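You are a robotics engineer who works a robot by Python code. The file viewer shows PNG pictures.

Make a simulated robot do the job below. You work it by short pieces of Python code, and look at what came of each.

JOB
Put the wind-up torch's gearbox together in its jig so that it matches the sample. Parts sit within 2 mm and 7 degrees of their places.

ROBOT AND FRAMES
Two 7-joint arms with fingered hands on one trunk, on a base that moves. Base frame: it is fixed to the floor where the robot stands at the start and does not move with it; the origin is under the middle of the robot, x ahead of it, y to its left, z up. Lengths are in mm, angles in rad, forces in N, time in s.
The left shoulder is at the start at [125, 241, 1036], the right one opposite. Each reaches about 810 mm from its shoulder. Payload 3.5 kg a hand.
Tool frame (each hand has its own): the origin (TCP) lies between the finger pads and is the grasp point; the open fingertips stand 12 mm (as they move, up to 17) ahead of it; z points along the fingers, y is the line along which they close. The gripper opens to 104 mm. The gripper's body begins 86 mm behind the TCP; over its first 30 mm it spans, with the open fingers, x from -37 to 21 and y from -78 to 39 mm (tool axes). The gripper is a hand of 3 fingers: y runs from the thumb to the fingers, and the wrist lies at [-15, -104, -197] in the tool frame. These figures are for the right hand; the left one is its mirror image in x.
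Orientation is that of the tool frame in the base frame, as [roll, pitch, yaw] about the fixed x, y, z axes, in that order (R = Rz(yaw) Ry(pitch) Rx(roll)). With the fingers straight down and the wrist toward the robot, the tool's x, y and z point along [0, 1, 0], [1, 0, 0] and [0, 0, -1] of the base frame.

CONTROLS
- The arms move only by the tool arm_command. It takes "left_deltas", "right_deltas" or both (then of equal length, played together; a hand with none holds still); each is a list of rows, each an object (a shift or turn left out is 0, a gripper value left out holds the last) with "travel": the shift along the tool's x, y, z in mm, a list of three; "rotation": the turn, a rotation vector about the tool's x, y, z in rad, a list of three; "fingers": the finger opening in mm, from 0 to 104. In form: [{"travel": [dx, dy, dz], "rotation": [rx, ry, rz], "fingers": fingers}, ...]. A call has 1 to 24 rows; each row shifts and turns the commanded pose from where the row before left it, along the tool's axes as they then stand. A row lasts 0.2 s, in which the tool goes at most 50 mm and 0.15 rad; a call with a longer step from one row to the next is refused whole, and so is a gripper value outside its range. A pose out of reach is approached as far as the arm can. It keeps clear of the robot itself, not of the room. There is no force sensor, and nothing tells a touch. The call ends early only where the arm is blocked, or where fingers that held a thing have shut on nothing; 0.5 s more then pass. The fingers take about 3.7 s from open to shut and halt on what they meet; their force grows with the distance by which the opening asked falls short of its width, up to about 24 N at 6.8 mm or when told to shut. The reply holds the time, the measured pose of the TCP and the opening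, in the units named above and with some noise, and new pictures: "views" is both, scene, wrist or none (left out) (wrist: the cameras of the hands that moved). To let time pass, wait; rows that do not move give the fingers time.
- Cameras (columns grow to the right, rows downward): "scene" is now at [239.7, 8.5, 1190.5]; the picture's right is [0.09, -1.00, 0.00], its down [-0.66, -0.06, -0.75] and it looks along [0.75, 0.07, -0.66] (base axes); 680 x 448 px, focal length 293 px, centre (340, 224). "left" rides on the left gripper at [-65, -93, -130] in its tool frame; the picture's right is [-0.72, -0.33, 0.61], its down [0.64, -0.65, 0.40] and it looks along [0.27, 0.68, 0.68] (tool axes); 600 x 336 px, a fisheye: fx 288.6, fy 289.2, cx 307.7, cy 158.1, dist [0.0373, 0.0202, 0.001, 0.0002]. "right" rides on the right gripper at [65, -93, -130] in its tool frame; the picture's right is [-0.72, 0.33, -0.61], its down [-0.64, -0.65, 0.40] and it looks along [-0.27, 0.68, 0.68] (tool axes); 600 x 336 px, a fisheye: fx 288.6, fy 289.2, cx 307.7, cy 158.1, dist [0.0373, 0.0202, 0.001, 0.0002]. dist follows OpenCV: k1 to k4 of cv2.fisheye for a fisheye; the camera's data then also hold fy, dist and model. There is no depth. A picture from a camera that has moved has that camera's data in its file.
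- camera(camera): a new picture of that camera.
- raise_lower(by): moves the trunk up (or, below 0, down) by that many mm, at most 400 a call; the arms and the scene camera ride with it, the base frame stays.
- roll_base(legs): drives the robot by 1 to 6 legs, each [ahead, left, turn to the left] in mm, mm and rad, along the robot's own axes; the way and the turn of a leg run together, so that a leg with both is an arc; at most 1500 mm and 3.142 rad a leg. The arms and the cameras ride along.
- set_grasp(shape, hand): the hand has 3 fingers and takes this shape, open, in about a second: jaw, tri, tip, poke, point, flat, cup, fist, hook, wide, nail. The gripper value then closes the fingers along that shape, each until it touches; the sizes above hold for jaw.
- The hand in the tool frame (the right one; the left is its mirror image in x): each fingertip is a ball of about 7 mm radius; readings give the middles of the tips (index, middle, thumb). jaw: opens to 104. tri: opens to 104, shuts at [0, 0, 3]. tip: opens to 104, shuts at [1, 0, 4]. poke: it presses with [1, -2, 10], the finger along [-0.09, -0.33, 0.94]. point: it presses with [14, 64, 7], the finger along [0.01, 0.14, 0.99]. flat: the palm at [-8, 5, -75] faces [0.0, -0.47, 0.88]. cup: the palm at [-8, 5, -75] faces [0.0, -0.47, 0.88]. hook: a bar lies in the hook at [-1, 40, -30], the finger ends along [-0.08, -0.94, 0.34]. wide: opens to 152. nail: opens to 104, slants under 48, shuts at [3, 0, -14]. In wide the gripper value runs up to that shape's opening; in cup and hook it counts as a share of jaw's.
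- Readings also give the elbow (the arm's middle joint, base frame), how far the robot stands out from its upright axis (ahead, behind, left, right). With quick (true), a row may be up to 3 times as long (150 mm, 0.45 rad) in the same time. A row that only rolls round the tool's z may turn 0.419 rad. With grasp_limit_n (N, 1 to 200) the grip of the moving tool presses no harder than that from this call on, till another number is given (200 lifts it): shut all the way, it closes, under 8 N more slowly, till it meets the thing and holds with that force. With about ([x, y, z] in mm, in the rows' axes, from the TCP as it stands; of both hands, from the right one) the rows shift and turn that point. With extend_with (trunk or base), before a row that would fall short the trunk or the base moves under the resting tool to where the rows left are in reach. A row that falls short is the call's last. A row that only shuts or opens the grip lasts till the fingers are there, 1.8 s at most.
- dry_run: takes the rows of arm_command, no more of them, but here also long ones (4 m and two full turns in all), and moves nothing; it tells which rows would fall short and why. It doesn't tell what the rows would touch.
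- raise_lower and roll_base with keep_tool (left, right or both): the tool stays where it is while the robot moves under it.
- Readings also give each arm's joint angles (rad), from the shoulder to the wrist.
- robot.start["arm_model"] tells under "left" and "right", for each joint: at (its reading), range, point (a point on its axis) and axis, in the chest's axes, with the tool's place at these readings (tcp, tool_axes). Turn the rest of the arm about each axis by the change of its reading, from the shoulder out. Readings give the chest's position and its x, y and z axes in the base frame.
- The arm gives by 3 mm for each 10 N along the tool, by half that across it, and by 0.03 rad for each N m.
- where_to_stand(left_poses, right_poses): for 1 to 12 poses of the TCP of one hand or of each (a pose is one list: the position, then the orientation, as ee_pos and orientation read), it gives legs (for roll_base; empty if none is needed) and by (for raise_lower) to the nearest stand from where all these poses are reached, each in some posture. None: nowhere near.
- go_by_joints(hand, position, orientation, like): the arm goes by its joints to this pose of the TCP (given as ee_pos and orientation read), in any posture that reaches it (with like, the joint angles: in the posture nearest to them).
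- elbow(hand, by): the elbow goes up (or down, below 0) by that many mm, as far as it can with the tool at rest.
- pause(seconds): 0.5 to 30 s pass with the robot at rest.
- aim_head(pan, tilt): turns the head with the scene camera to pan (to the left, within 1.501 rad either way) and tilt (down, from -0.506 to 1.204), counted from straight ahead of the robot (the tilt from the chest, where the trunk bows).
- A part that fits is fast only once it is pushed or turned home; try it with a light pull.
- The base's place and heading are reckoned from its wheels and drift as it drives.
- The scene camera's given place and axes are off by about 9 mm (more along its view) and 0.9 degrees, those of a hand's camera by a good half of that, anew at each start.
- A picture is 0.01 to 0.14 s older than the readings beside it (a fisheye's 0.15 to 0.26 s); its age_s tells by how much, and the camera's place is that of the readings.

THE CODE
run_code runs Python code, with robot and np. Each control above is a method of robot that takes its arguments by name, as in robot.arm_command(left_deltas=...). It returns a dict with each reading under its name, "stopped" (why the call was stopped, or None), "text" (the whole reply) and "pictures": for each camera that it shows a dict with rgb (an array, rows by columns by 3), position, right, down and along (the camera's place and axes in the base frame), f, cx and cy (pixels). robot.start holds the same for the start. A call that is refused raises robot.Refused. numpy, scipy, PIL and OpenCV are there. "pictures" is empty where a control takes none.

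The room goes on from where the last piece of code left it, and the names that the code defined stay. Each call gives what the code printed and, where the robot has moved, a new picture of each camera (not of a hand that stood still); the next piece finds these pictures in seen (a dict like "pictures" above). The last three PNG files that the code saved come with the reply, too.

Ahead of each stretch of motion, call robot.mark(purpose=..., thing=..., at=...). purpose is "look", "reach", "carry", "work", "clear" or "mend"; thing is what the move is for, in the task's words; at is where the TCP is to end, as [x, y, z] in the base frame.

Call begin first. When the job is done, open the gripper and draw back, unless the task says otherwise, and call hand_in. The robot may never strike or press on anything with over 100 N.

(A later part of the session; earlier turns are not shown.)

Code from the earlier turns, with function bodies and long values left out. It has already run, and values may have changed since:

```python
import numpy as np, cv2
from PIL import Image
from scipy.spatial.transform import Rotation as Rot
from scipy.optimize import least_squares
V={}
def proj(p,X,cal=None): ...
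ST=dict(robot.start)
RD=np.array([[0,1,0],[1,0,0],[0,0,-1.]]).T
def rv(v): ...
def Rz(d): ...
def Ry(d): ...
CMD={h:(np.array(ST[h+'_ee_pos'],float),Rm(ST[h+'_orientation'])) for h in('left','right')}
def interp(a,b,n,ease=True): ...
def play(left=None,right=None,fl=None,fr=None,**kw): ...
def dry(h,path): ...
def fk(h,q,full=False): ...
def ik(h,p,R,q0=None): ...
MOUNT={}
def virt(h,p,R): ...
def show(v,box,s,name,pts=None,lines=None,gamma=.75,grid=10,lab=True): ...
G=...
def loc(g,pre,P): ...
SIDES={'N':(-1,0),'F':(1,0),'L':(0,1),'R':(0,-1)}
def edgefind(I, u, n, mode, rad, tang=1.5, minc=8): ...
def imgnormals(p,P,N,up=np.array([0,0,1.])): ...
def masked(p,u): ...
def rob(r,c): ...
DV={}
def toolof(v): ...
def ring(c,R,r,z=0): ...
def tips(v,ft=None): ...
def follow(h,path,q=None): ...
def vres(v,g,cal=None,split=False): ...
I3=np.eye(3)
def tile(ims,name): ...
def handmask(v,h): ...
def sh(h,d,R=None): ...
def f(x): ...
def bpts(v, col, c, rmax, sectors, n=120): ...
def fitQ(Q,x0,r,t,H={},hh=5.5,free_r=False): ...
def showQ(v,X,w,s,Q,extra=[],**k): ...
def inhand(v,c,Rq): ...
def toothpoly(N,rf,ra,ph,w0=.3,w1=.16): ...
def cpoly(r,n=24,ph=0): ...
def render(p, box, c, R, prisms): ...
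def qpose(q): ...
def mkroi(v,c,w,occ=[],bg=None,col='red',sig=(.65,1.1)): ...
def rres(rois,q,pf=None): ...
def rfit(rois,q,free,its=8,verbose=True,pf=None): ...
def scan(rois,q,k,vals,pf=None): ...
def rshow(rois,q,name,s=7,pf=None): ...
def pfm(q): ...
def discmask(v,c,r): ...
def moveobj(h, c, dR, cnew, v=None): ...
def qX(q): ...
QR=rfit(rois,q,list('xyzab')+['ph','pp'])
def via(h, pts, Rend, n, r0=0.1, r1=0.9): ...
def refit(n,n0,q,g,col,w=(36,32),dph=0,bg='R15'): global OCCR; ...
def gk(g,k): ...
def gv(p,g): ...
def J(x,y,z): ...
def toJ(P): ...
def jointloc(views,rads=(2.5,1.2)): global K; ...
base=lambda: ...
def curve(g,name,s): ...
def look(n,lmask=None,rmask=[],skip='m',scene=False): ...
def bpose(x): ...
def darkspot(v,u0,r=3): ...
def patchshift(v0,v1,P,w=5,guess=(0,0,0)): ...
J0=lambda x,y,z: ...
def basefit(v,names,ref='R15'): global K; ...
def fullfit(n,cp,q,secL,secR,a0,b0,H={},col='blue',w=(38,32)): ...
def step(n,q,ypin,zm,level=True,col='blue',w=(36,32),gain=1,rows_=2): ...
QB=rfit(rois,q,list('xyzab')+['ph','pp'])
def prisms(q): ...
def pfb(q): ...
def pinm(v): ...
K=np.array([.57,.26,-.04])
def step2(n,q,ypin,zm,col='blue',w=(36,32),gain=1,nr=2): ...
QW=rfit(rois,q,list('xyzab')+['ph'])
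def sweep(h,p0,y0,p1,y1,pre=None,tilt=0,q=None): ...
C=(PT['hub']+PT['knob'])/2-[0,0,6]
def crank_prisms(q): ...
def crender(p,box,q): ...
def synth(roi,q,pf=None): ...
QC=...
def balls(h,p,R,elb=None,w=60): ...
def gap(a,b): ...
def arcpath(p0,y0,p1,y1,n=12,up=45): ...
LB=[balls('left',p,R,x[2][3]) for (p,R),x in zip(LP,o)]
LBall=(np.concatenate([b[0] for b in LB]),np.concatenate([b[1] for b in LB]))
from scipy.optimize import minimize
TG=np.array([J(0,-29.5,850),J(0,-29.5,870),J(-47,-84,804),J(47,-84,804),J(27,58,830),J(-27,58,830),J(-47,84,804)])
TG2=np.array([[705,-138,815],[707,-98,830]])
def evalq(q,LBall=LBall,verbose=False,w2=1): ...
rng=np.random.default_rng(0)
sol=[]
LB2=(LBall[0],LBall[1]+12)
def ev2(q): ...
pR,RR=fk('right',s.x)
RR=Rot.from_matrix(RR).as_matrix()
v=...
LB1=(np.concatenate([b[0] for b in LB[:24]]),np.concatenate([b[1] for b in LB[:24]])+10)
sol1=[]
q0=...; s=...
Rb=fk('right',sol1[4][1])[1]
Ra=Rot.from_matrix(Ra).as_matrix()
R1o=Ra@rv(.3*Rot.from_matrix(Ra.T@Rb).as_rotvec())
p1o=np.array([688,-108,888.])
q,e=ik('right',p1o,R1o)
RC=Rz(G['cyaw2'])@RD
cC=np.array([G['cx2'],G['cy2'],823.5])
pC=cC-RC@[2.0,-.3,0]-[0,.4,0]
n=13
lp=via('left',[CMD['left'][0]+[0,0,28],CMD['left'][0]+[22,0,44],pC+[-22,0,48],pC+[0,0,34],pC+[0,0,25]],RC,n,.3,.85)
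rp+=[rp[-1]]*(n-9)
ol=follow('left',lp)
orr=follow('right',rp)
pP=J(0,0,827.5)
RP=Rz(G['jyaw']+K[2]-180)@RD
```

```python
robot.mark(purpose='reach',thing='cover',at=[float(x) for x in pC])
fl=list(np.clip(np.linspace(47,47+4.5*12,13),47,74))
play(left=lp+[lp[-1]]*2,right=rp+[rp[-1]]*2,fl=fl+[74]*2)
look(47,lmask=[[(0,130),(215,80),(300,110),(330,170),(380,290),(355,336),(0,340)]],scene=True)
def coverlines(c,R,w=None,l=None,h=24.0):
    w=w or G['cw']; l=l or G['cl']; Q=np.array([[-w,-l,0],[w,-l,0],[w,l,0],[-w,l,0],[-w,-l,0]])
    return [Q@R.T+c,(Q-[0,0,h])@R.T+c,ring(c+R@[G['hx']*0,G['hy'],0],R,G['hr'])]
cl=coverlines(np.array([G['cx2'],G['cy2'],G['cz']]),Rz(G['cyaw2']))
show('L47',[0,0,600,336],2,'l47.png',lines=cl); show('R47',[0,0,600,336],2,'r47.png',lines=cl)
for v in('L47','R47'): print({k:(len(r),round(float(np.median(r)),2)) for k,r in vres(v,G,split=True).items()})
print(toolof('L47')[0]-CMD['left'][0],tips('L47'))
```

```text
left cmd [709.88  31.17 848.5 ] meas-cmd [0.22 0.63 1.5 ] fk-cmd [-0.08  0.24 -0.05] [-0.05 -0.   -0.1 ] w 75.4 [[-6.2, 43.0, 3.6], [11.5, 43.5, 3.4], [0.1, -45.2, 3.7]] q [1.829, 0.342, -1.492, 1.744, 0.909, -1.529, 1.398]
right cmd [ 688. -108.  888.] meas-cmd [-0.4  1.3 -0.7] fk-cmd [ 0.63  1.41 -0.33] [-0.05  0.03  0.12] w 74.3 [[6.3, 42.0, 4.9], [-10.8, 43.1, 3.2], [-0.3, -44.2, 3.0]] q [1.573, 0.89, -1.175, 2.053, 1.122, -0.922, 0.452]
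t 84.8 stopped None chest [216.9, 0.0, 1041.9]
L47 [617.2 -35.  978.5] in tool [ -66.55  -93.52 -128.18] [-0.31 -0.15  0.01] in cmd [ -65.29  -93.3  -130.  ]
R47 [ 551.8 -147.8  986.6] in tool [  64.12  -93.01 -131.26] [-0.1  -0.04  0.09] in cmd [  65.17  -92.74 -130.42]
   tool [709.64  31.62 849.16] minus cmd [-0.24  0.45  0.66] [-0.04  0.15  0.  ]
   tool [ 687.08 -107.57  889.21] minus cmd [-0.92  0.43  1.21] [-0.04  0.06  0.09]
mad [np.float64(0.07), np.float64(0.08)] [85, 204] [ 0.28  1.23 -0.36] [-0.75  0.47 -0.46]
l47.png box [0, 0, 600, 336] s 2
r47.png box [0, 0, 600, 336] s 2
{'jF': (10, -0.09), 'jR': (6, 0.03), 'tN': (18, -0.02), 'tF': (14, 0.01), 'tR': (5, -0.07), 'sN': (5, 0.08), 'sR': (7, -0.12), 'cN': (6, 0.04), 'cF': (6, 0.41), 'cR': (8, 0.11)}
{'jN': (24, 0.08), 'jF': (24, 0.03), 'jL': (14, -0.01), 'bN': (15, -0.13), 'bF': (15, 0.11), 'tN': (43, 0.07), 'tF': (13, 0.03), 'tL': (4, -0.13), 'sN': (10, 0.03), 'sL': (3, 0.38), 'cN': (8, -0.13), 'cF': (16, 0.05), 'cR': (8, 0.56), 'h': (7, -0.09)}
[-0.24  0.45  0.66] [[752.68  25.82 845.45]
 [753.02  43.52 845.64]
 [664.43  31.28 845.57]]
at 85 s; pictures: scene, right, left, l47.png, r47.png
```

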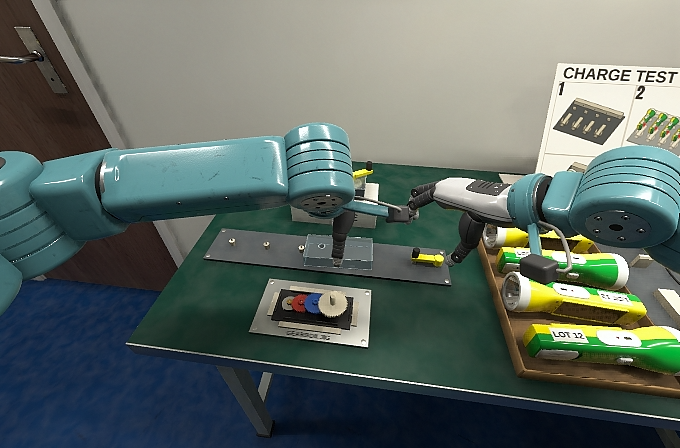

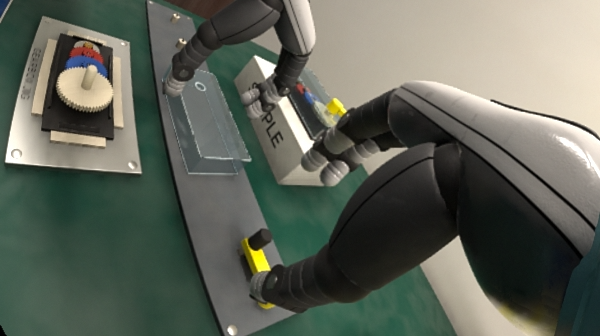

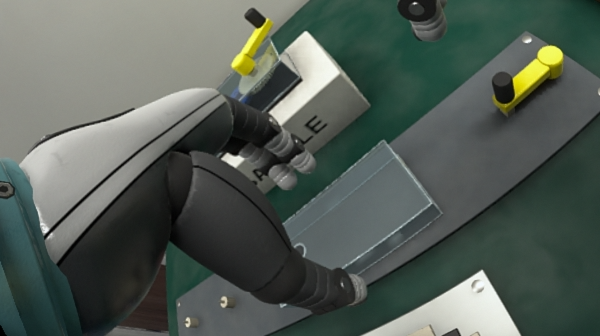

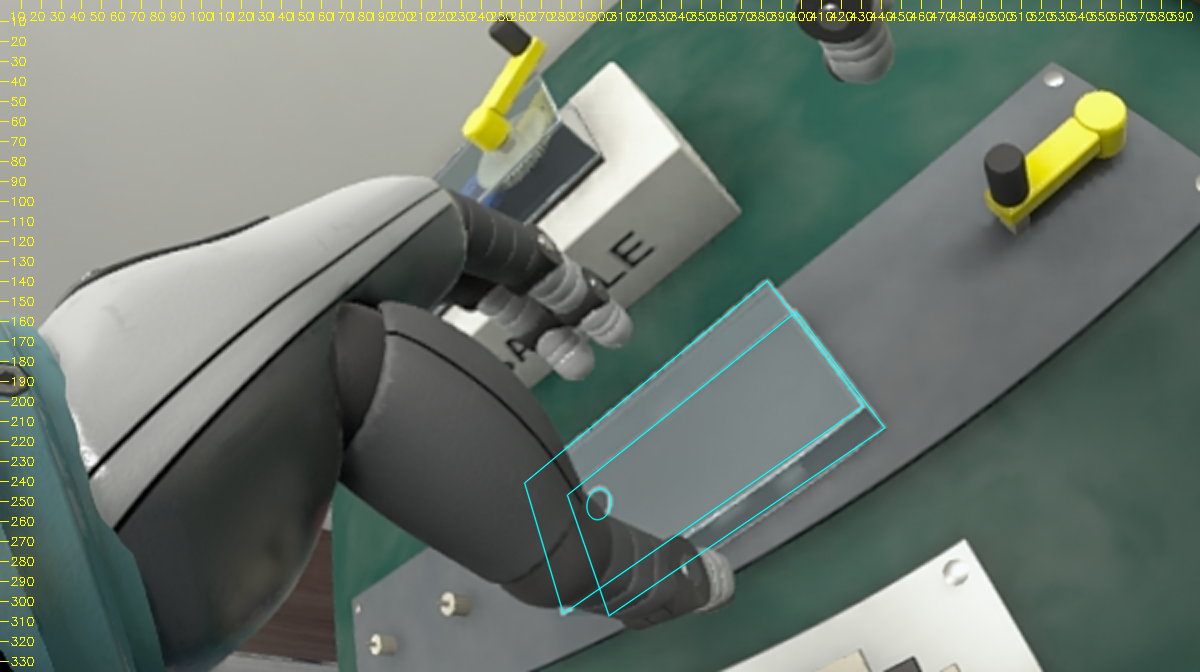

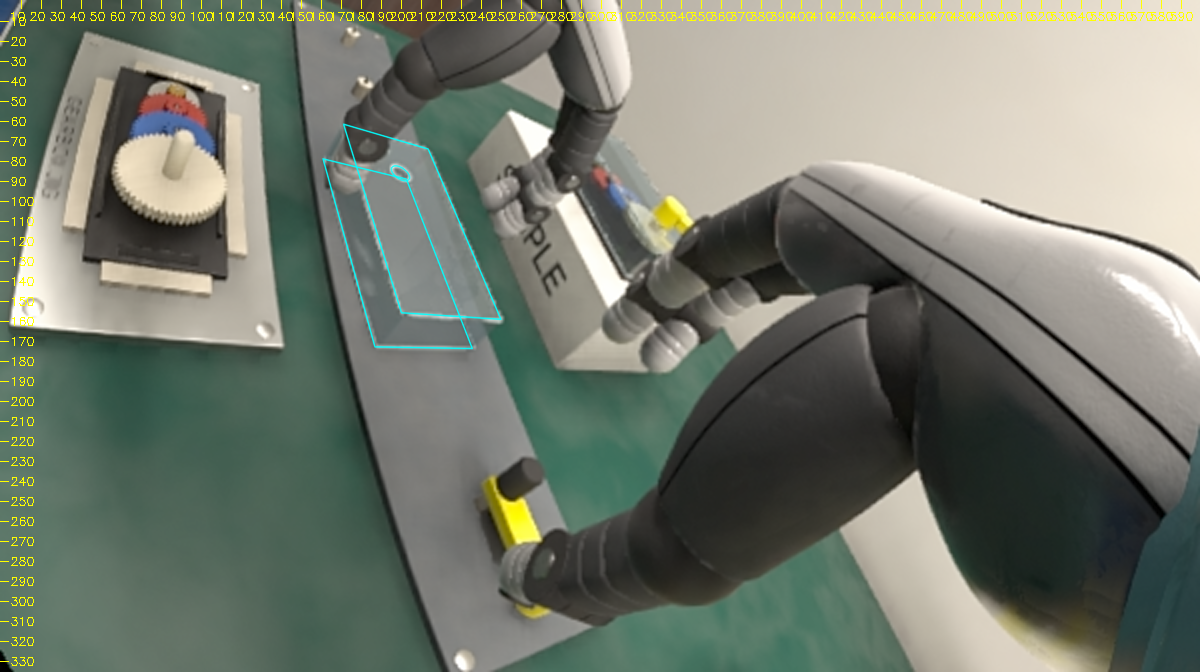

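```python
tile([show('R47',[20,20,135,155],6,None,gamma=.7),show('R47',[270,55,360,150],8,None,gamma=.8)],'cmp47.png')
CV=dict(x=G['cx2'],y=G['cy2'],z=G['cz'],a=0.,b=0.,ph=G['cyaw2'],w=G['cw'],l=G['cl'],w2=G['cw']+.3,l2=G['cl']+.3,h=24.,hy=G['hy'],hr=G['hr'])
def cvpose(q): c,R=qpose(q); return c,R@Rz(q['ph'])
def cvcurve(q,name,s):
    c,R=cvpose(q); s=np.asarray(s)
    if name=='h':
        N=np.c_[np.cos(np.pi*s),np.sin(np.pi*s),0*s]; P=N*q['hr']+[0,q['hy'],0]
    else:
        a,b=SIDES[name[1]]; w,l,z=(q['w'],q['l'],0) if name[0]=='t' else (q['w2'],q['l2'],-q['h'])
        P=np.c_[np.full(len(s),a*w) if a else s*w,np.full(len(s),b*l) if b else s*l,np.full(len(s),z)]; N=np.tile([a,b,0.],(len(s),1))
    return P@R.T+c,N@R.T
CVN={'tN':26,'tF':26,'tL':12,'tR':12,'bN':26,'bF':26,'bL':12,'bR':12,'h':14}
def cvmeasure(v,q,rad,skip=(),masks=None,minc=3):
    p=V[v]; I=p['rgb'].mean(2); E={}; mk={'mask':masks if masks is not None else p.get('cmask',[])}
    allU={k:proj(p,cvcurve(q,k,np.linspace(-1,1,150))[0]) for k in CVN}
    for name,n in CVN.items():
        if name in skip: continue
        s=np.linspace(-.9,.9,n) if len(name)>1 else np.linspace(-1,1,n,endpoint=False)
        P,N=cvcurve(q,name,s); U,nn=imgnormals(p,P,N); out=[]; O=np.concatenate([u for k,u in allU.items() if k!=name])
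        for si,u,ni in zip(s,U,nn):
            if masked(mk,u) or np.linalg.norm(O-u,axis=1).min()<max(2.8,1.3*rad): continue
            e=edgefind(I,u,ni,0,rad,tang=1.5 if len(name)>1 else .7,minc=minc)
            if e is not None: out.append(np.r_[si,e,ni])
        if len(out)>2: E[name]=np.array(out)
    return E
def cvres(EE,q,split=False):
    out={(v,k):((e[:,1:3]-proj(V[v],cvcurve(q,k,e[:,0])[0]))*e[:,3:5]).sum(1) for v,E in EE.items() for k,e in E.items()}
    return out if split else np.concatenate(list(out.values()))
def cvfit(vs,q,free=('x','y','z','a','b','ph'),rads=(3,1.8,1.2),skip={},verbose=True):
    global EE
    q=dict(q)
    for rad in rads:
        EE={v:cvmeasure(v,q,rad,skip.get(v[0],())) for v in vs}; x0=np.array([q[k] for k in free])
        s=least_squares(lambda x:np.r_[rob(cvres(EE,{**q,**dict(zip(free,x0+x))}),.25 if rad<2.5 else .7),.01*x],0*x0); q.update(zip(free,x0+s.x))
    sd=np.sqrt(np.diag(np.linalg.inv(s.jac.T@s.jac)))*.4
    if verbose:
        print(' '.join(f'{k}={q[k]:.2f}({e:.2f})' for k,e in zip(free,sd)),'mad',np.median(np.abs(cvres(EE,q))).round(2))
        print({v[0]+k:(len(r),round(float(np.median(r)),2)) for (v,k),r in cvres(EE,q,True).items()})
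    return q
def cvshow(v,q,s=4,name=None,pad=12,extra=[],draw=True):
    U=np.concatenate([proj(V[v],cvcurve(q,k,np.linspace(-1,1,9))[0]) for k in CVN]); H,W=V[v]['rgb'].shape[:2]
    box=[int(max(0,U[:,0].min()-pad)),int(max(0,U[:,1].min()-pad)),int(min(W,U[:,0].max()+pad)),int(min(H,U[:,1].max()+pad))]
    a=show(v,box,s,None,lines=extra,gamma=.8)
    if draw:
        for k in CVN:
            for u in proj(V[v],cvcurve(q,k,np.linspace(-1,1,21))[0]): cv2.circle(a,tuple(np.round((u-box[:2]+.5)*s-.5).astype(int).tolist()),1,(0,255,255),-1)
        for k,e in EE.get(v,{}).items():
            for u in e[:,1:3]: cv2.circle(a,tuple(np.round((u-box[:2]+.5)*s-.5).astype(int).tolist()),1,(255,0,255),-1)
    if name: Image.fromarray(a).save(name)
    return a
V['L47']['cmask']=[[(0,130),(215,80),(318,150),(318,180),(275,195),(300,255),(370,270),(370,305),(300,336),(0,340)]]
V['R47']['cmask']=[[(160,100),(185,100),(195,75),(230,40),(180,30),(160,80)]]
CV=cvfit(['L47','R47','R45'],CV,free=('x','y','z','ph','w','l','w2','l2','h','hy','hr'),rads=(2,1.2))
c2=cvfit(['L47','R47'],CV)
tile([cvshow('L47',CV),cvshow('R47',CV,5)],'cv47.png')
```

```text
None box [20, 20, 135, 155] s 6
None box [270, 55, 360, 150] s 8
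x=709.68(0.11) y=33.48(0.18) z=828.37(0.16) ph=0.54(0.05) w=26.90(0.05) l=57.95(0.12) w2=27.05(0.05) l2=58.16(0.13) h=22.64(0.08) hy=29.80(0.18) hr=5.23(0.13) mad 0.11
{'LtN': (14, -0.01), 'LtF': (20, 0.09), 'LtR': (3, -0.21), 'LbN': (13, -0.07), 'LbF': (24, 0.02), 'Lh': (6, -0.03), 'RtN': (24, 0.08), 'RtF': (21, -0.17), 'RtL': (11, 0.02), 'RtR': (10, -0.01), 'RbN': (26, 0.08), 'RbF': (19, -0.19), 'RbR': (12, -0.08), 'Rh': (8, 0.02), 'RbL': (5, -0.06)}
x=709.78(0.10) y=33.32(0.15) z=828.31(0.16) a=0.15(0.14) b=0.03(0.10) ph=0.62(0.12) mad 0.08
{'LtN': (14, 0.14), 'LtF': (21, 0.04), 'LtR': (3, -0.44), 'LbN': (14, 0.03), 'LbF': (24, -0.02), 'Lh': (7, -0.24), 'RtN': (14, -0.1), 'RtF': (26, -0.15), 'RtL': (3, -0.02), 'RtR': (9, 0.14), 'RbN': (19, -0.03), 'RbF': (24, 0.04), 'RbR': (10, 0.05), 'Rh': (4, -0.09)}
None box [249, 127, 454, 319] s 4
None box [149, 49, 262, 185] s 5
at 85 s; pictures: cmp47.png, cv47.png
```

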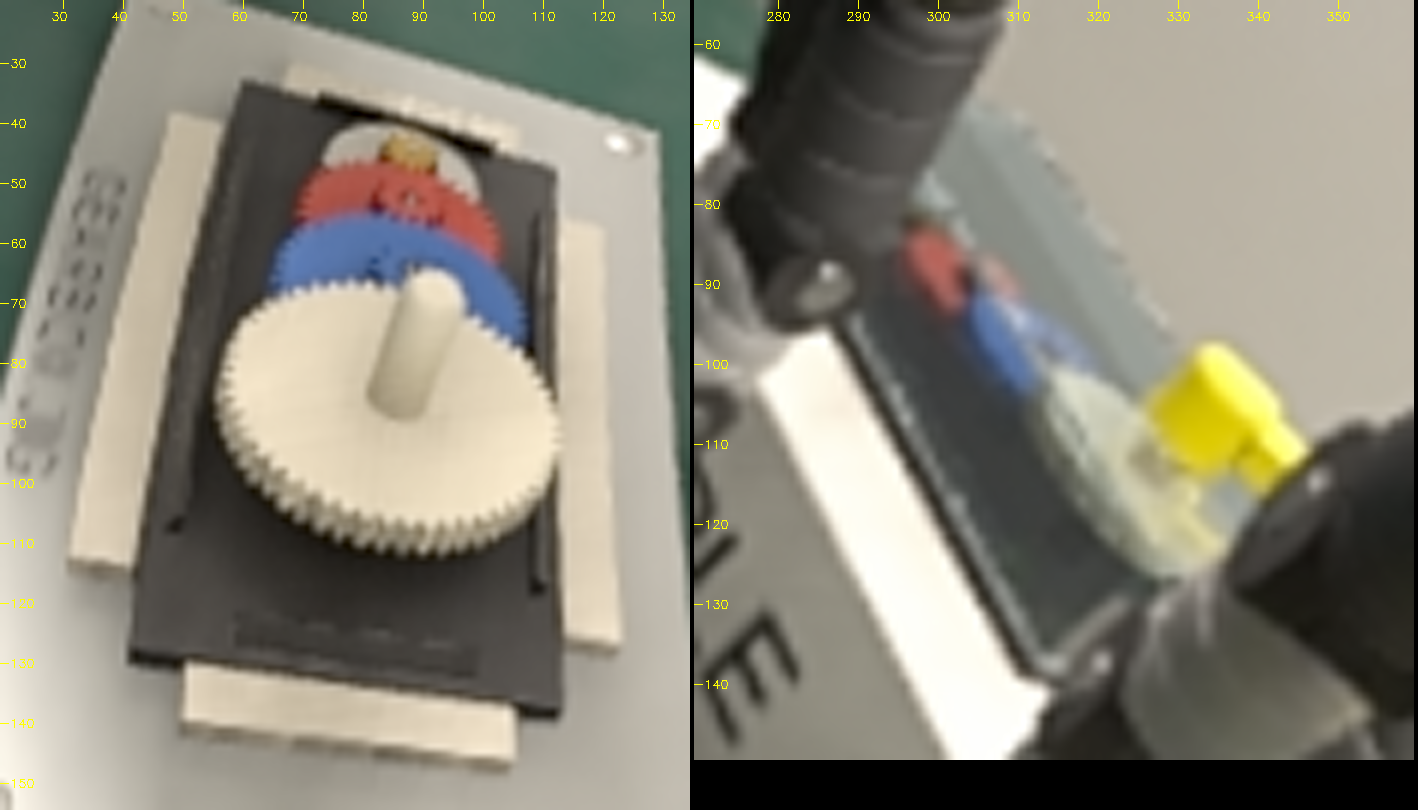

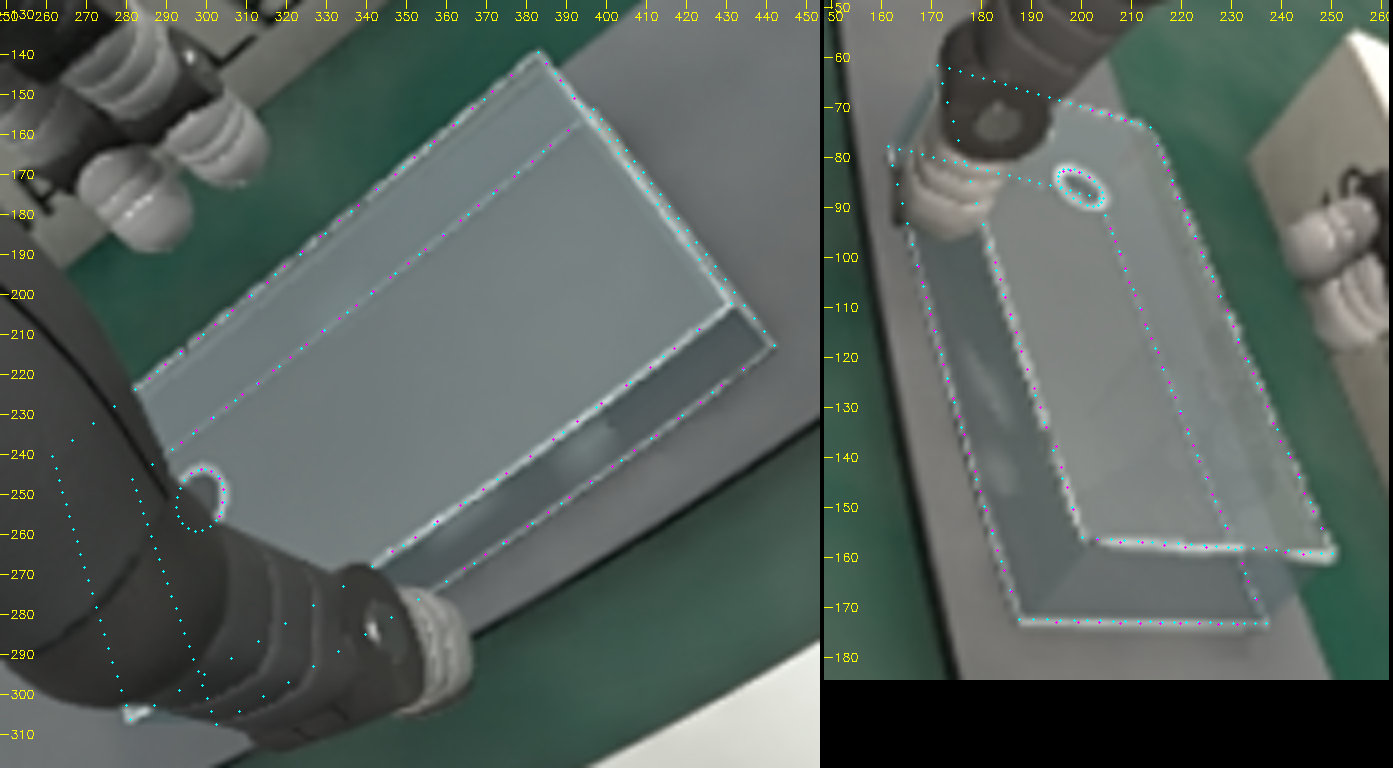

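```python
tg=(pC+[.4,0,-.5],RC)
path=interp(CMD['left'],tg,4)+[tg]*4
play(left=path,fl=[72,69,66,63,44,44,44,44],grasp_limit_n=14)
LM2=[[(0,130),(215,80),(300,110),(330,170),(380,290),(355,336),(0,340)]]
look(48,lmask=LM2,skip='mch')
V['L48']['cmask']=[[(0,130),(215,80),(325,155),(325,190),(290,205),(300,245),(365,255),(365,295),(300,336),(0,340)]]
V['R48']['cmask']=handmask('R48','left')[1:]
CV48=cvfit(['L48','R48'],CV)
print(toolof('L48')[0]-CMD['left'][0],tips('L48'))
tile([cvshow('L48',CV48,3),cvshow('R48',CV48,5,draw=False)],'cv48.png')
```

```text
left cmd [710.28  31.17 823.  ] meas-cmd [0.02 0.33 0.9 ] fk-cmd [ 0.36  0.09 -0.94] [-0.12  0.08 -0.04] w 48.3 [[-6.5, 30.9, 3.8], [11.3, 31.8, 3.8], [-0.5, -31.9, 3.3]] q [1.78, 0.342, -1.518, 1.738, 0.857, -1.497, 1.414]
t 87.5 stopped None chest [216.9, 0.0, 1041.9]
L48 [619.  -34.5 952.4] in tool [ -65.76  -91.91 -128.18] [-0.33 -0.15 -0.  ] in cmd [ -64.8  -91.9 -129.4]
R48 [ 551.8 -147.8  986.6] in tool [  64.12  -93.01 -131.26] [-0.1  -0.04  0.09] in cmd [  65.17  -92.74 -130.42]
   tool [710.44  33.39 823.41] minus cmd [0.16 2.22 0.41] [0.09 0.13 0.2 ]
   tool [ 687.1  -107.66  889.26] minus cmd [-0.9   0.34  1.26] [-0.05  0.09  0.09]
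mad [np.float64(0.11), np.float64(0.07)] [53, 152] [-0.52  1.9  -0.18] [-0.69  0.41 -0.33]
x=710.47(0.19) y=33.65(0.13) z=827.87(0.25) a=-1.16(0.35) b=-0.31(0.13) ph=0.03(0.28) mad 0.16
{'LtN': (12, 0.08), 'LtF': (7, 0.13), 'LtR': (8, -0.22), 'LbN': (11, 0.18), 'LbF': (10, 0.03), 'RtN': (9, -0.29), 'RtF': (21, 0.07), 'RtR': (8, 0.28), 'RbN': (12, -0.08), 'RbF': (11, -0.04), 'RbR': (10, 0.35)}
[0.16 2.22 0.41] [[741.41  27.29 819.53]
 [742.08  45.1  819.55]
 [678.54  32.48 820.18]]
None box [226, 105, 445, 316] s 3
None box [149, 50, 262, 185] s 5
at 88 s; pictures: scene, left, cv48.png
```

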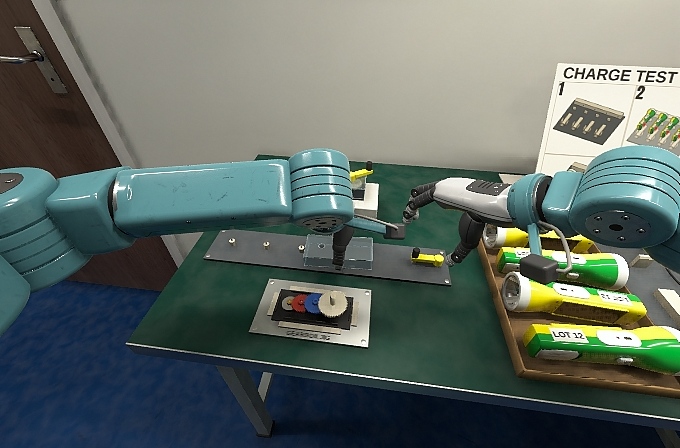

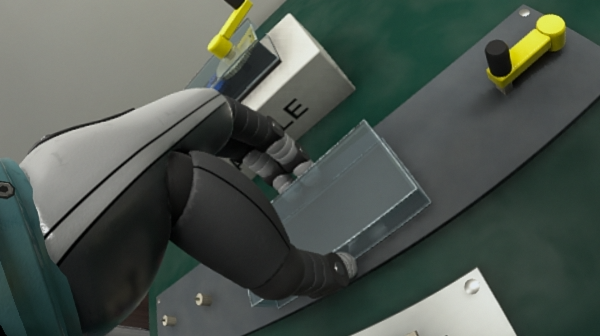

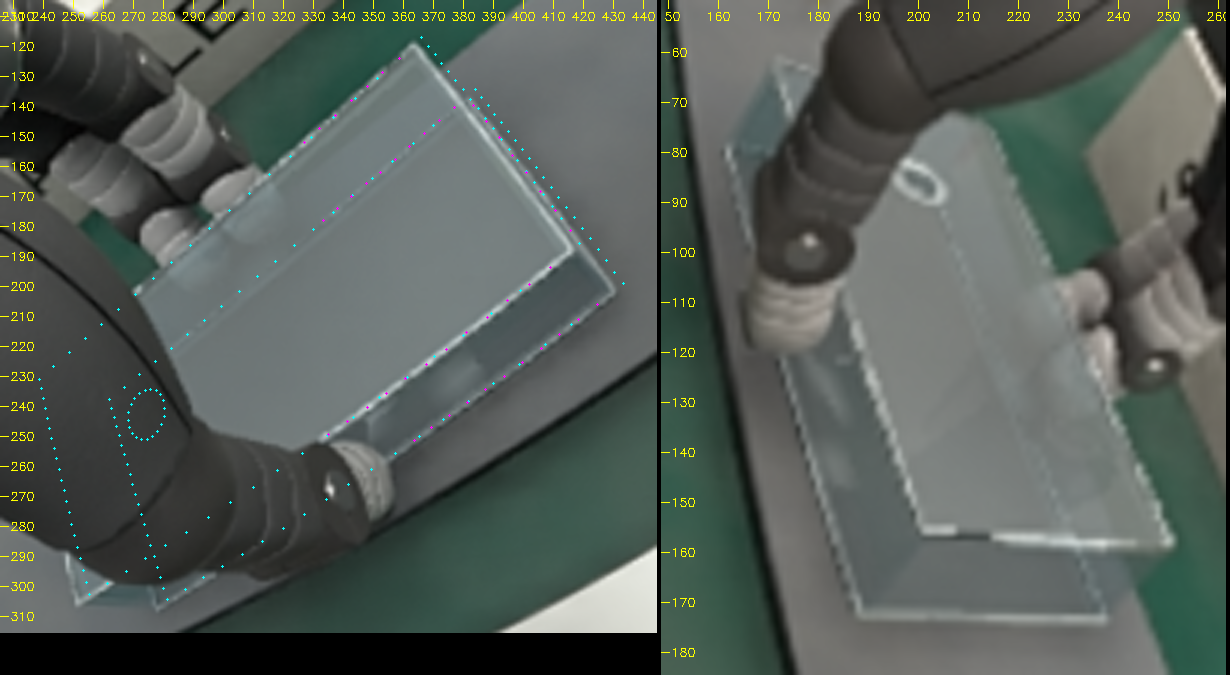

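```python
cR=cvfit(['R48'],CV,free=('x','y','ph'))
cR0=cvfit(['R47'],CV,free=('x','y','ph'))
cL=cvfit(['L48'],{**cR,'y':cR['y']+1.2},free=('x','y','ph'),rads=(1.8,1.2))
cL6=cvfit(['L48'],cL,rads=(1.8,1.2))
cvshow('L48',cL6,4,'cv48b.png')
print({k:(len(r),round(float(np.median(r)),2)) for k,r in vres('L48',G,split=True).items()},np.degrees(DV['L48'][3:]),np.degrees(DV['L47'][3:]))
for q in (cL,cL6):
    t,R=inhand('L48',*cvpose(q)); print(t,np.degrees(Rot.from_matrix(RD@R).as_rotvec()))
for v in('L47','L48'):
    rfit([mkroi(v,C,40,col='yellow')],QC,['x','y'])
```

```text
x=710.07(0.12) y=33.46(0.15) ph=1.26(0.20) mad 0.14
{'RtN': (9, -0.02), 'RtF': (19, 0.03), 'RtR': (6, -0.29), 'RbN': (12, 0.01), 'RbF': (10, -0.03), 'RbR': (10, 0.2)}
x=709.72(0.07) y=33.14(0.11) ph=0.69(0.13) mad 0.08
{'RtN': (14, -0.05), 'RtF': (26, -0.15), 'RtL': (3, 0.12), 'RtR': (9, 0.1), 'RbN': (19, -0.0), 'RbF': (24, 0.02), 'RbR': (10, -0.04), 'Rh': (4, 0.04)}
x=710.16(0.11) y=35.47(0.06) ph=0.65(0.16) mad 0.18
{'LtN': (11, 0.18), 'LtF': (7, 0.51), 'LtR': (9, -0.04), 'LbN': (11, -0.03), 'LbF': (8, 0.36), 'LbR': (8, 0.2)}
x=709.98(0.19) y=35.47(0.06) z=828.66(0.35) a=-0.40(0.21) b=-0.29(0.16) ph=0.47(0.14) mad 0.05
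{'LtN': (11, 0.02), 'LtF': (7, 0.04), 'LtR': (12, 0.0), 'LbN': (11, -0.04), 'LbF': (8, -0.09), 'LbR': (12, 0.02)}
None box [223, 107, 442, 318] s 4
{'jF': (10, -0.1), 'tN': (16, -0.07), 'tF': (14, 0.06), 'sN': (7, 0.07), 'sR': (6, 0.19)} [ 0.11 -0.04  0.  ] [-0.02 -0.02 -0.17]
[ 2.1  -0.27 -4.96] [-0.09 -0.13 -0.09]
[ 2.09 -0.45 -5.25] [-0.49 -0.42 -0.27]
x=705.22(0.02) y=-138.26(0.02) rms 7.103 J [ 115.33 -194.73  822.93]
x=705.32(0.01) y=-136.47(0.02) rms 6.897 J [ 115.35 -192.93  822.93]
at 88 s; pictures: cv48b.png
```

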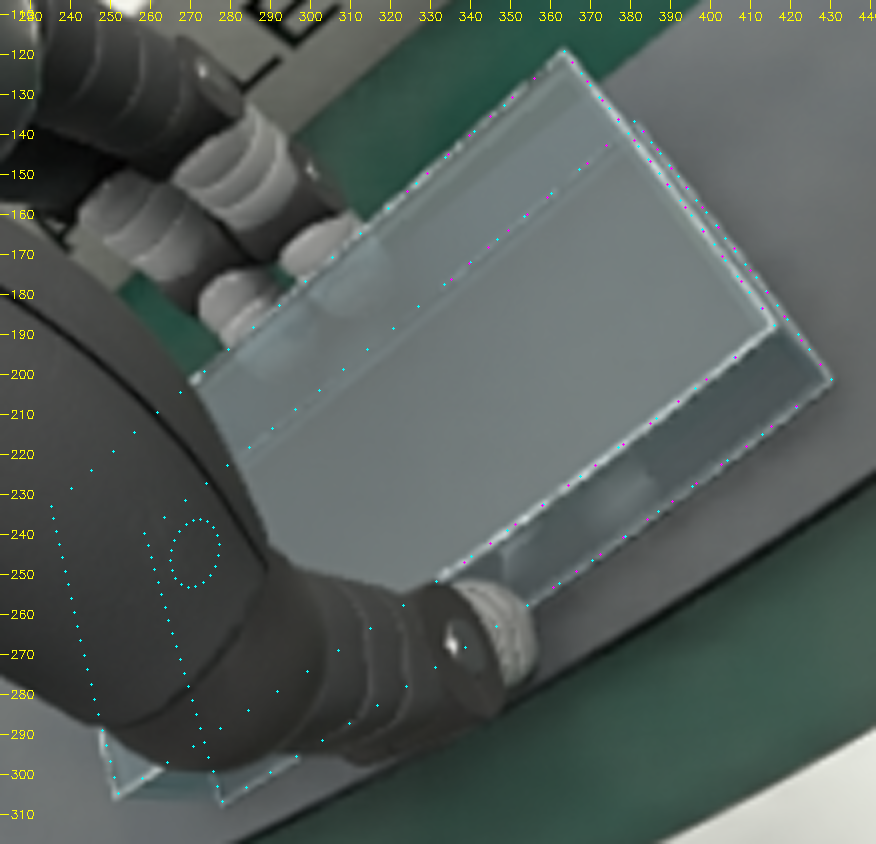

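```python
WC=np.array([QW['x'],QW['y'],844.3]); print(toJ(WC))
yawB=G['jyaw']+K[2]
RP=Rz(yawB-180)@RD; inh=np.array([2.1,-.3,-5.0])
pP=J(0,0,832.3)-RP@inh; print(pP)
p0=CMD['left'][0]; n=24; path=[]
ss=lambda u:np.clip(u,0,1)**2*(3-2*np.clip(u,0,1))
for i in range(1,n+1):
    up=ss(i/7.)*.8+.2*min(1,i/7); k=np.clip((i-3.3)/(21.5-3.3),0,1); k=.55*k+.45*ss(k); m=ss((i-4)/16.); dn=ss((i-19)/5.)
    p=p0+(pP-p0)*[m,m,0]; p[2]=p0[2]+55*up-(p0[2]+55-(pP[2]+23))*dn
    path.append((p,Rz((yawB-180-G['cyaw2'])*k)@RC))
o=follow('left',path); rb=balls('right',*CMD['right'],fk('right',ST['right_joint angles'],True)[2][3],74)
for (p,R),x in zip(path,o): print(p.round(),np.degrees(np.arctan2(R[1,1],R[0,1])).round(),'bottom',round(p[2]-19.3),x[0].round(2),gap(balls('left',p,R,x[2][3],50),rb).round())
print(dry('left',path))
```

```text
[ -0.14 -29.23 844.3 ]
[599.11  63.86 827.3 ]
[710.  31. 827.] 1.0 bottom 808 [ 1.79  0.34 -1.51  1.74  0.86 -1.51  1.41] 53.0
[710.  31. 835.] 1.0 bottom 816 [ 1.8   0.34 -1.5   1.74  0.88 -1.52  1.41] 52.0
[710.  31. 845.] 1.0 bottom 826 [ 1.82  0.34 -1.49  1.74  0.9  -1.53  1.4 ] 51.0
[710.  31. 856.] -4.0 bottom 837 [ 1.83  0.36 -1.47  1.75  0.93 -1.5   1.32] 57.0
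[709.  32. 866.] -11.0 bottom 847 [ 1.85  0.4  -1.45  1.77  0.97 -1.43  1.19] 54.0
[706.  33. 874.] -19.0 bottom 855 [ 1.85  0.44 -1.43  1.78  1.03 -1.35  1.03] 51.0
[700.  34. 878.] -29.0 bottom 859 [ 1.84  0.48 -1.41  1.79  1.11 -1.27  0.84] 45.0
[693.  36. 878.] -39.0 bottom 859 [ 1.82  0.52 -1.39  1.79  1.21 -1.2   0.62] 39.0
[684.  39. 878.] -50.0 bottom 859 [ 1.8   0.55 -1.36  1.78  1.33 -1.15  0.37] 37.0
[675.  42. 878.] -62.0 bottom 859 [ 1.77  0.57 -1.32  1.75  1.47 -1.14  0.09] 38.0
[665.  44. 878.] -74.0 bottom 859 [ 1.75  0.57 -1.27  1.7   1.61 -1.18 -0.19] 45.0
[655.  48. 878.] -86.0 bottom 859 [ 1.72  0.55 -1.24  1.64  1.74 -1.25 -0.45] 58.0
[644.  51. 878.] -98.0 bottom 859 [ 1.71  0.51 -1.21  1.58  1.84 -1.35 -0.69] 71.0
[634.  54. 878.] -111.0 bottom 859 [ 1.7   0.47 -1.19  1.52  1.91 -1.46 -0.89] 85.0
[625.  56. 878.] -123.0 bottom 859 [ 1.71  0.43 -1.19  1.46  1.97 -1.58 -1.08] 98.0
[616.  59. 878.] -134.0 bottom 859 [ 1.71  0.38 -1.19  1.4   2.   -1.69 -1.24] 112.0
[609.  61. 878.] -145.0 bottom 859 [ 1.72  0.33 -1.2   1.36  2.02 -1.79 -1.39] 118.0
[604.  62. 878.] -155.0 bottom 859 [ 1.73  0.29 -1.21  1.32  2.03 -1.89 -1.53] 120.0
[600.  63. 878.] -165.0 bottom 859 [ 1.74  0.25 -1.22  1.29  2.03 -1.97 -1.65] 114.0
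[599.  64. 875.] -173.0 bottom 856 [ 1.78  0.22 -1.29  1.26  2.05 -2.01 -1.79] 106.0
[599.  64. 868.] -180.0 bottom 849 [ 1.82  0.19 -1.39  1.24  2.08 -2.01 -1.92] 91.0
[599.  64. 860.] 177.0 bottom 841 [ 1.82  0.18 -1.42  1.23  2.07 -2.01 -1.98] 82.0
[599.  64. 853.] 177.0 bottom 834 [ 1.82  0.19 -1.43  1.23  2.06 -1.99 -1.99] 78.0
[599.  64. 850.] 177.0 bottom 831 [ 1.81  0.19 -1.44  1.23  2.06 -1.99 -1.99] 77.0
every row is in reach
left fingertips at the last pose, as now bent (base frame): [[568.0, 72.0, 846.0], [566.0, 55.0, 846.0], [631.0, 62.0, 847.0]]
at 88 s; pictures: scene
```

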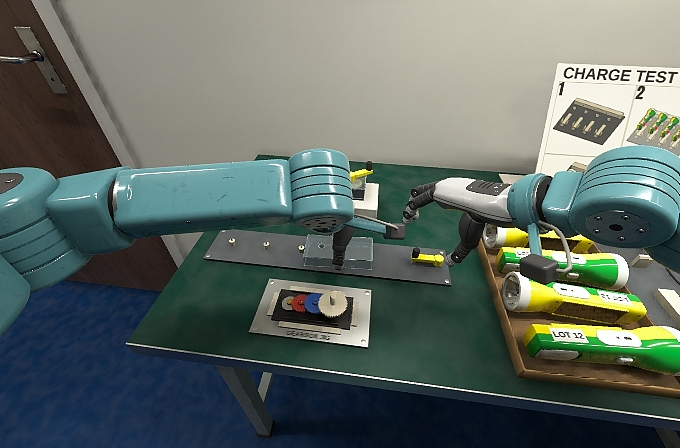

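```python
robot.mark(purpose='carry',thing='cover',at=[float(x) for x in pP])
try:
    play(left=path)
except robot.Refused as e: print('refused',e)
```

```text
refused row 7 steps farther than a row can; nothing moved
at 88 s; pictures: scene
```

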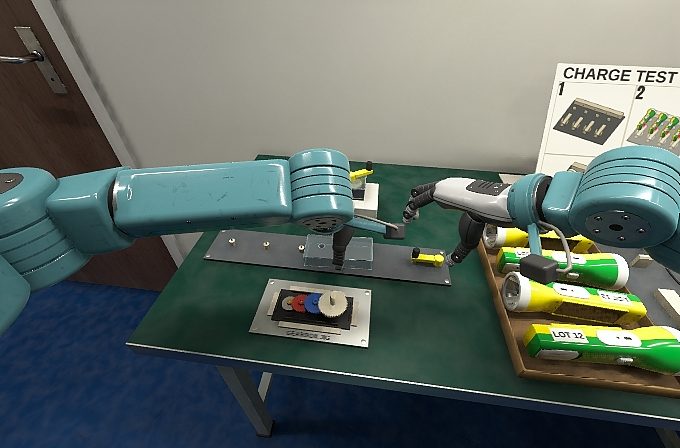

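```python
r=play(left=[sh('left',[0,0,z]) for z in (6,17,30)])
assert not r['stopped'] and ST['left_gripper_width']>46
dth=np.array([4,7]+[8.5]*19+[7,3.8,0]); k=np.cumsum(dth)/dth.sum(); p0=CMD['left'][0]; path=[]
for i in range(1,25):
    up=np.sin(min(1,i/5)*np.pi/2); m=ss((i-1)/19.); dn=ss((i-19)/5.)
    p=p0+(pP-p0)*[m,m,0]; p[2]=p0[2]+24*up-(p0[2]+24-(pP[2]+23))*dn
    path.append((p,Rz((yawB-180-G['cyaw2'])*k[i-1])@RC))
play(left=path)
ST.update(robot.pause(seconds=.5))
look(49,lmask=LM2,skip='mchs',scene=True)
t,R=toolof('L49'); print(t+R@inh)
show('L49',[0,0,600,336],2,'l49.png'); show('R49',[0,0,200,200],5,'r49.png')
```

```text
left cmd [710.28  31.17 853.  ] meas-cmd [-0.08  0.03  0.6 ] fk-cmd [0.78 1.62 1.29] [-0.1  -0.06  0.06] w 48.3 [[-6.5, 30.9, 3.8], [11.3, 31.8, 3.8], [-0.5, -31.9, 3.3]] q [1.848, 0.346, -1.494, 1.744, 0.925, -1.529, 1.398]
t 88.6 stopped None chest [217.4, -0.2, 1041.9]
left cmd [599.11  63.86 850.3 ] meas-cmd [ 0.89  0.64 -0.1 ] fk-cmd [ 1.04  1.13 -0.46] [ 0.19 -0.18 -0.07] w 48.0 [[-6.5, 30.9, 3.8], [11.3, 31.8, 3.8], [-0.5, -31.9, 3.3]] q [1.939, 0.192, -1.642, 1.236, 2.206, -1.88, -2.07]
t 93.7 stopped None chest [217.5, -0.2, 1041.5]
L49 [695.7 125.2 981.3] in tool [ -65.44  -93.32 -130.08] [-0.14  0.01  0.05] in cmd [ -65.88  -93.55 -131.  ]
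R49 [ 551.8 -147.8  986.6] in tool [  64.19  -93.08 -131.28] [-0.1  -0.04  0.09] in cmd [  65.17  -92.74 -130.42]
   tool [597.9   63.66 850.18] minus cmd [-1.22 -0.2  -0.12] [ 0.03 -0.35  0.22]
   tool [ 687.14 -106.45  889.13] minus cmd [-0.86  1.55  1.13] [-0.01 -0.02  0.11]
mad [np.float64(0.11), np.float64(0.12)] [45, 144] [-2.73 -1.17 -1.81] [-0.81  1.49 -0.74]
[598.07  61.54 855.18]
l49.png box [0, 0, 600, 336] s 2
r49.png box [0, 0, 200, 200] s 5
at 94 s; pictures: scene, left, l49.png, r49.png
```

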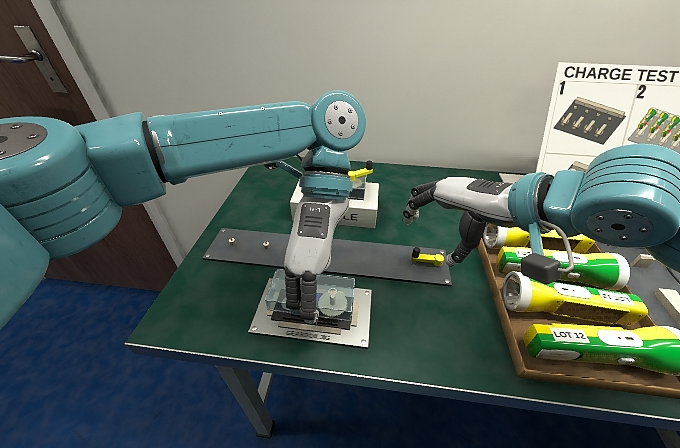

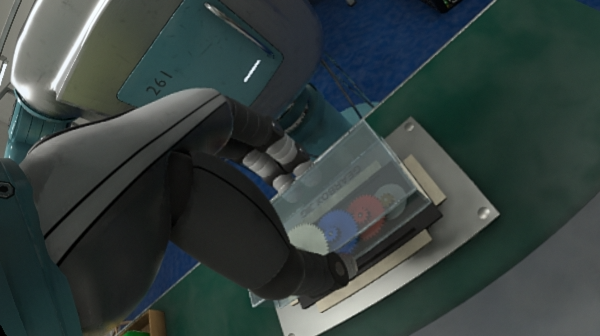

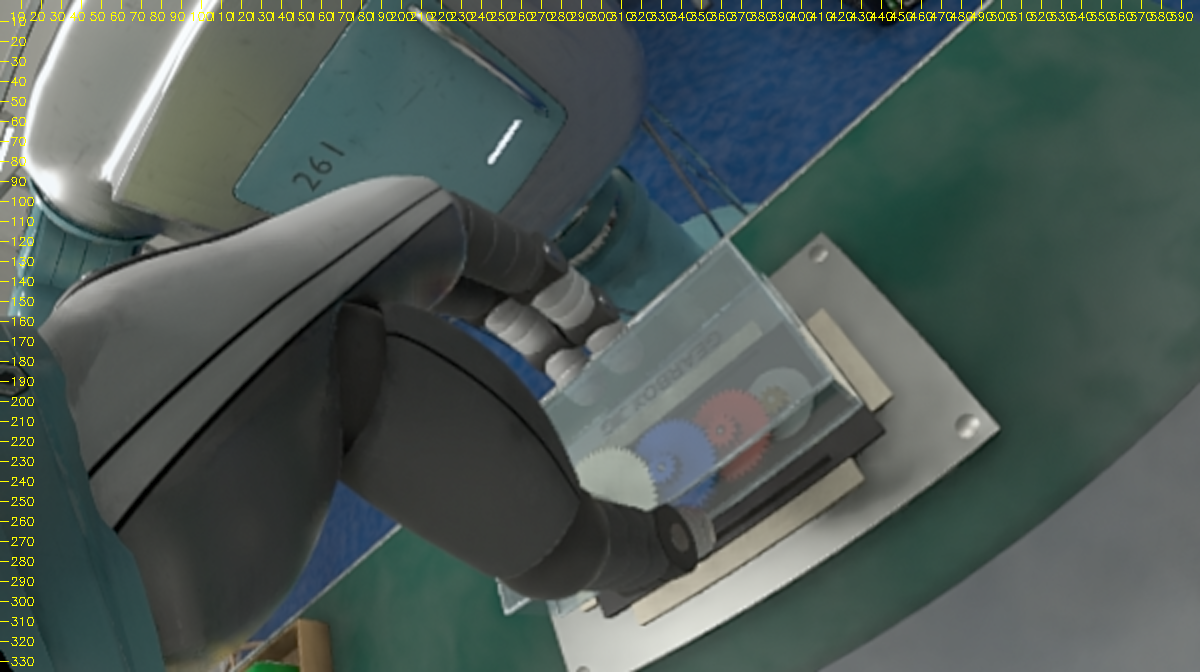

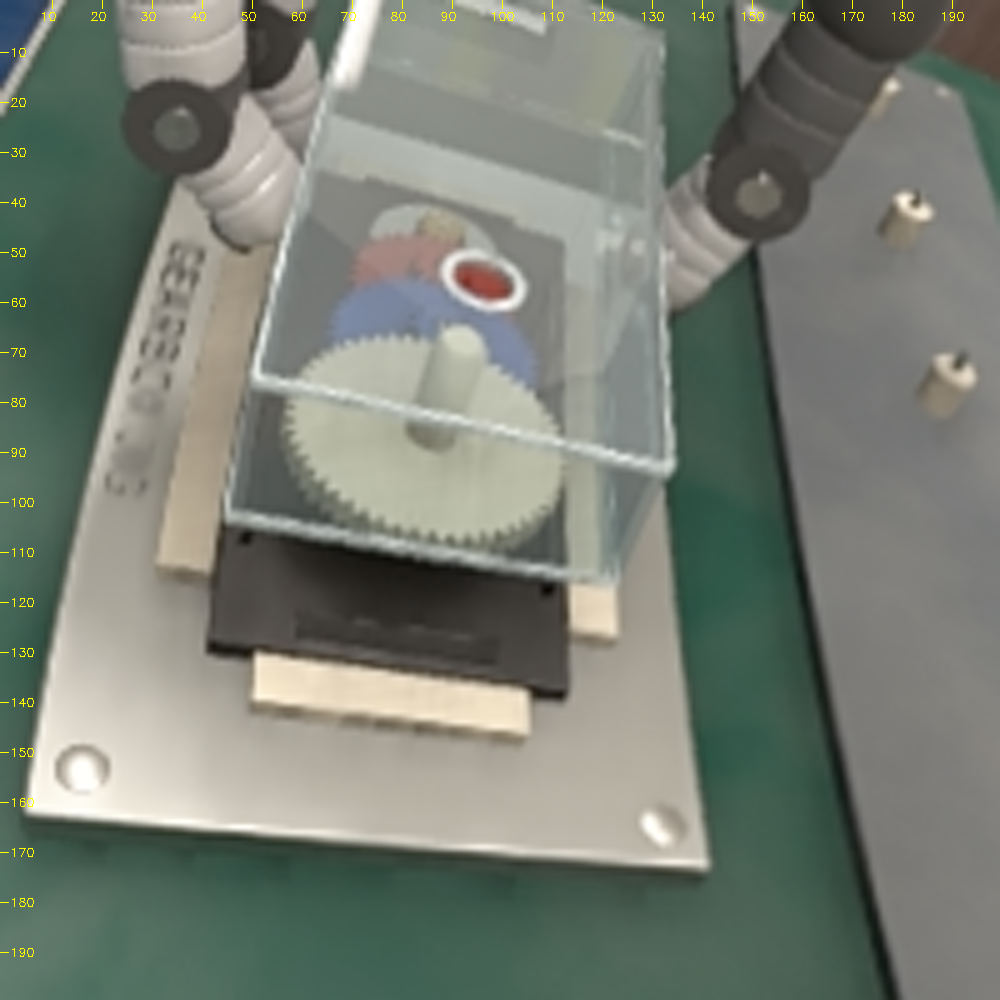

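```python
def JJ(x,y,z): return loc(G,'j',[x,y,z])[0]
def TT(x,y,z): return loc(G,'t',[x,y,z])[0]
def relloc(v,ref,P,w=6,verbose=True):
    # camera pose of v from patches of a reference picture taken from nearly the same place
    p=V[v]; p['d']=V[ref]['d'].copy(); ob_=[patchshift(ref,v,X,w) for X in P]; U=np.array([o[0] for o in ob_]); wt=np.array([1 if o[1]<.35 else .1 for o in ob_])
    def f(x):
        p['d']=x; return np.r_[(rob(proj(p,P)-U,.2)*wt[:,None]).ravel()/.1,(x-V[ref]['d'])/np.r_[[.4]*3,[.001]*3]]
    s=least_squares(f,p['d'],x_scale=[1,1,1,.003,.003,.003]); p['d']=DV[v]=s.x
    if verbose: print(v,'d-ref',(s.x-V[ref]['d'])[:3],'res',np.abs(proj(p,P)-U).max(1).round(2),np.round([o[1] for o in ob_],2))
RF=np.array([JJ(-44,-81,804.2),JJ(44,-81,804.2),JJ(-35,-41,807),JJ(35,-41,807),JJ(-17,-65,807),JJ(17,-65,807),TT(-36,-210,804),[707,-98,830],[796,-32,847]])
relloc('R49','R47',RF)
Q=np.array([[-27,-58.1],[27,-58.1],[27,58.1],[-27,58.1],[-27,-58.1]])
def dens(P,n=10): return np.concatenate([np.linspace(a,b,n) for a,b in zip(P[:-1],P[1:])])
bl=[dens(np.array([J(x,y,808) for x,y in Q])),dens(np.array([JJ(np.sign(x)*G['jw'],np.sign(y)*G['jl'],804.2) for x,y in Q])),ring(WC,I3,3.1),ring(J(0,G['my'],G['mz']),I3,G['mr'])]
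pts={'r':np.array([QR['x'],QR['y'],822.7]),'b':np.array([QB['x'],QB['y'],826.9])}
show('L49',[260,105,510,336],5,'l49b.png',pts=pts,lines=bl,lab=False); show('R47',[0,10,150,180],6,'r47b.png',lines=bl)
print({k:(len(r),round(float(np.median(r)),2)) for k,r in vres('L49',G,split=True).items()},np.degrees(DV['L49'][3:]))
```

```text
R49 d-ref [0.03 0.06 0.05] res [0.06 0.01 0.13 0.1  0.11 0.06 0.03 0.01 0.33] [0.12 0.06 0.19 0.16 0.1  0.08 0.06 0.07 0.41]
l49b.png box [260, 105, 510, 336] s 5
r47b.png box [0, 10, 150, 180] s 6
{'jN': (4, 0.02), 'jL': (14, -0.06), 'bN': (6, 0.12), 'bL': (8, 0.32), 'tN': (13, -0.12)} [-0.05  0.1   0.09]
at 94 s; pictures: l49b.png, r47b.png
```

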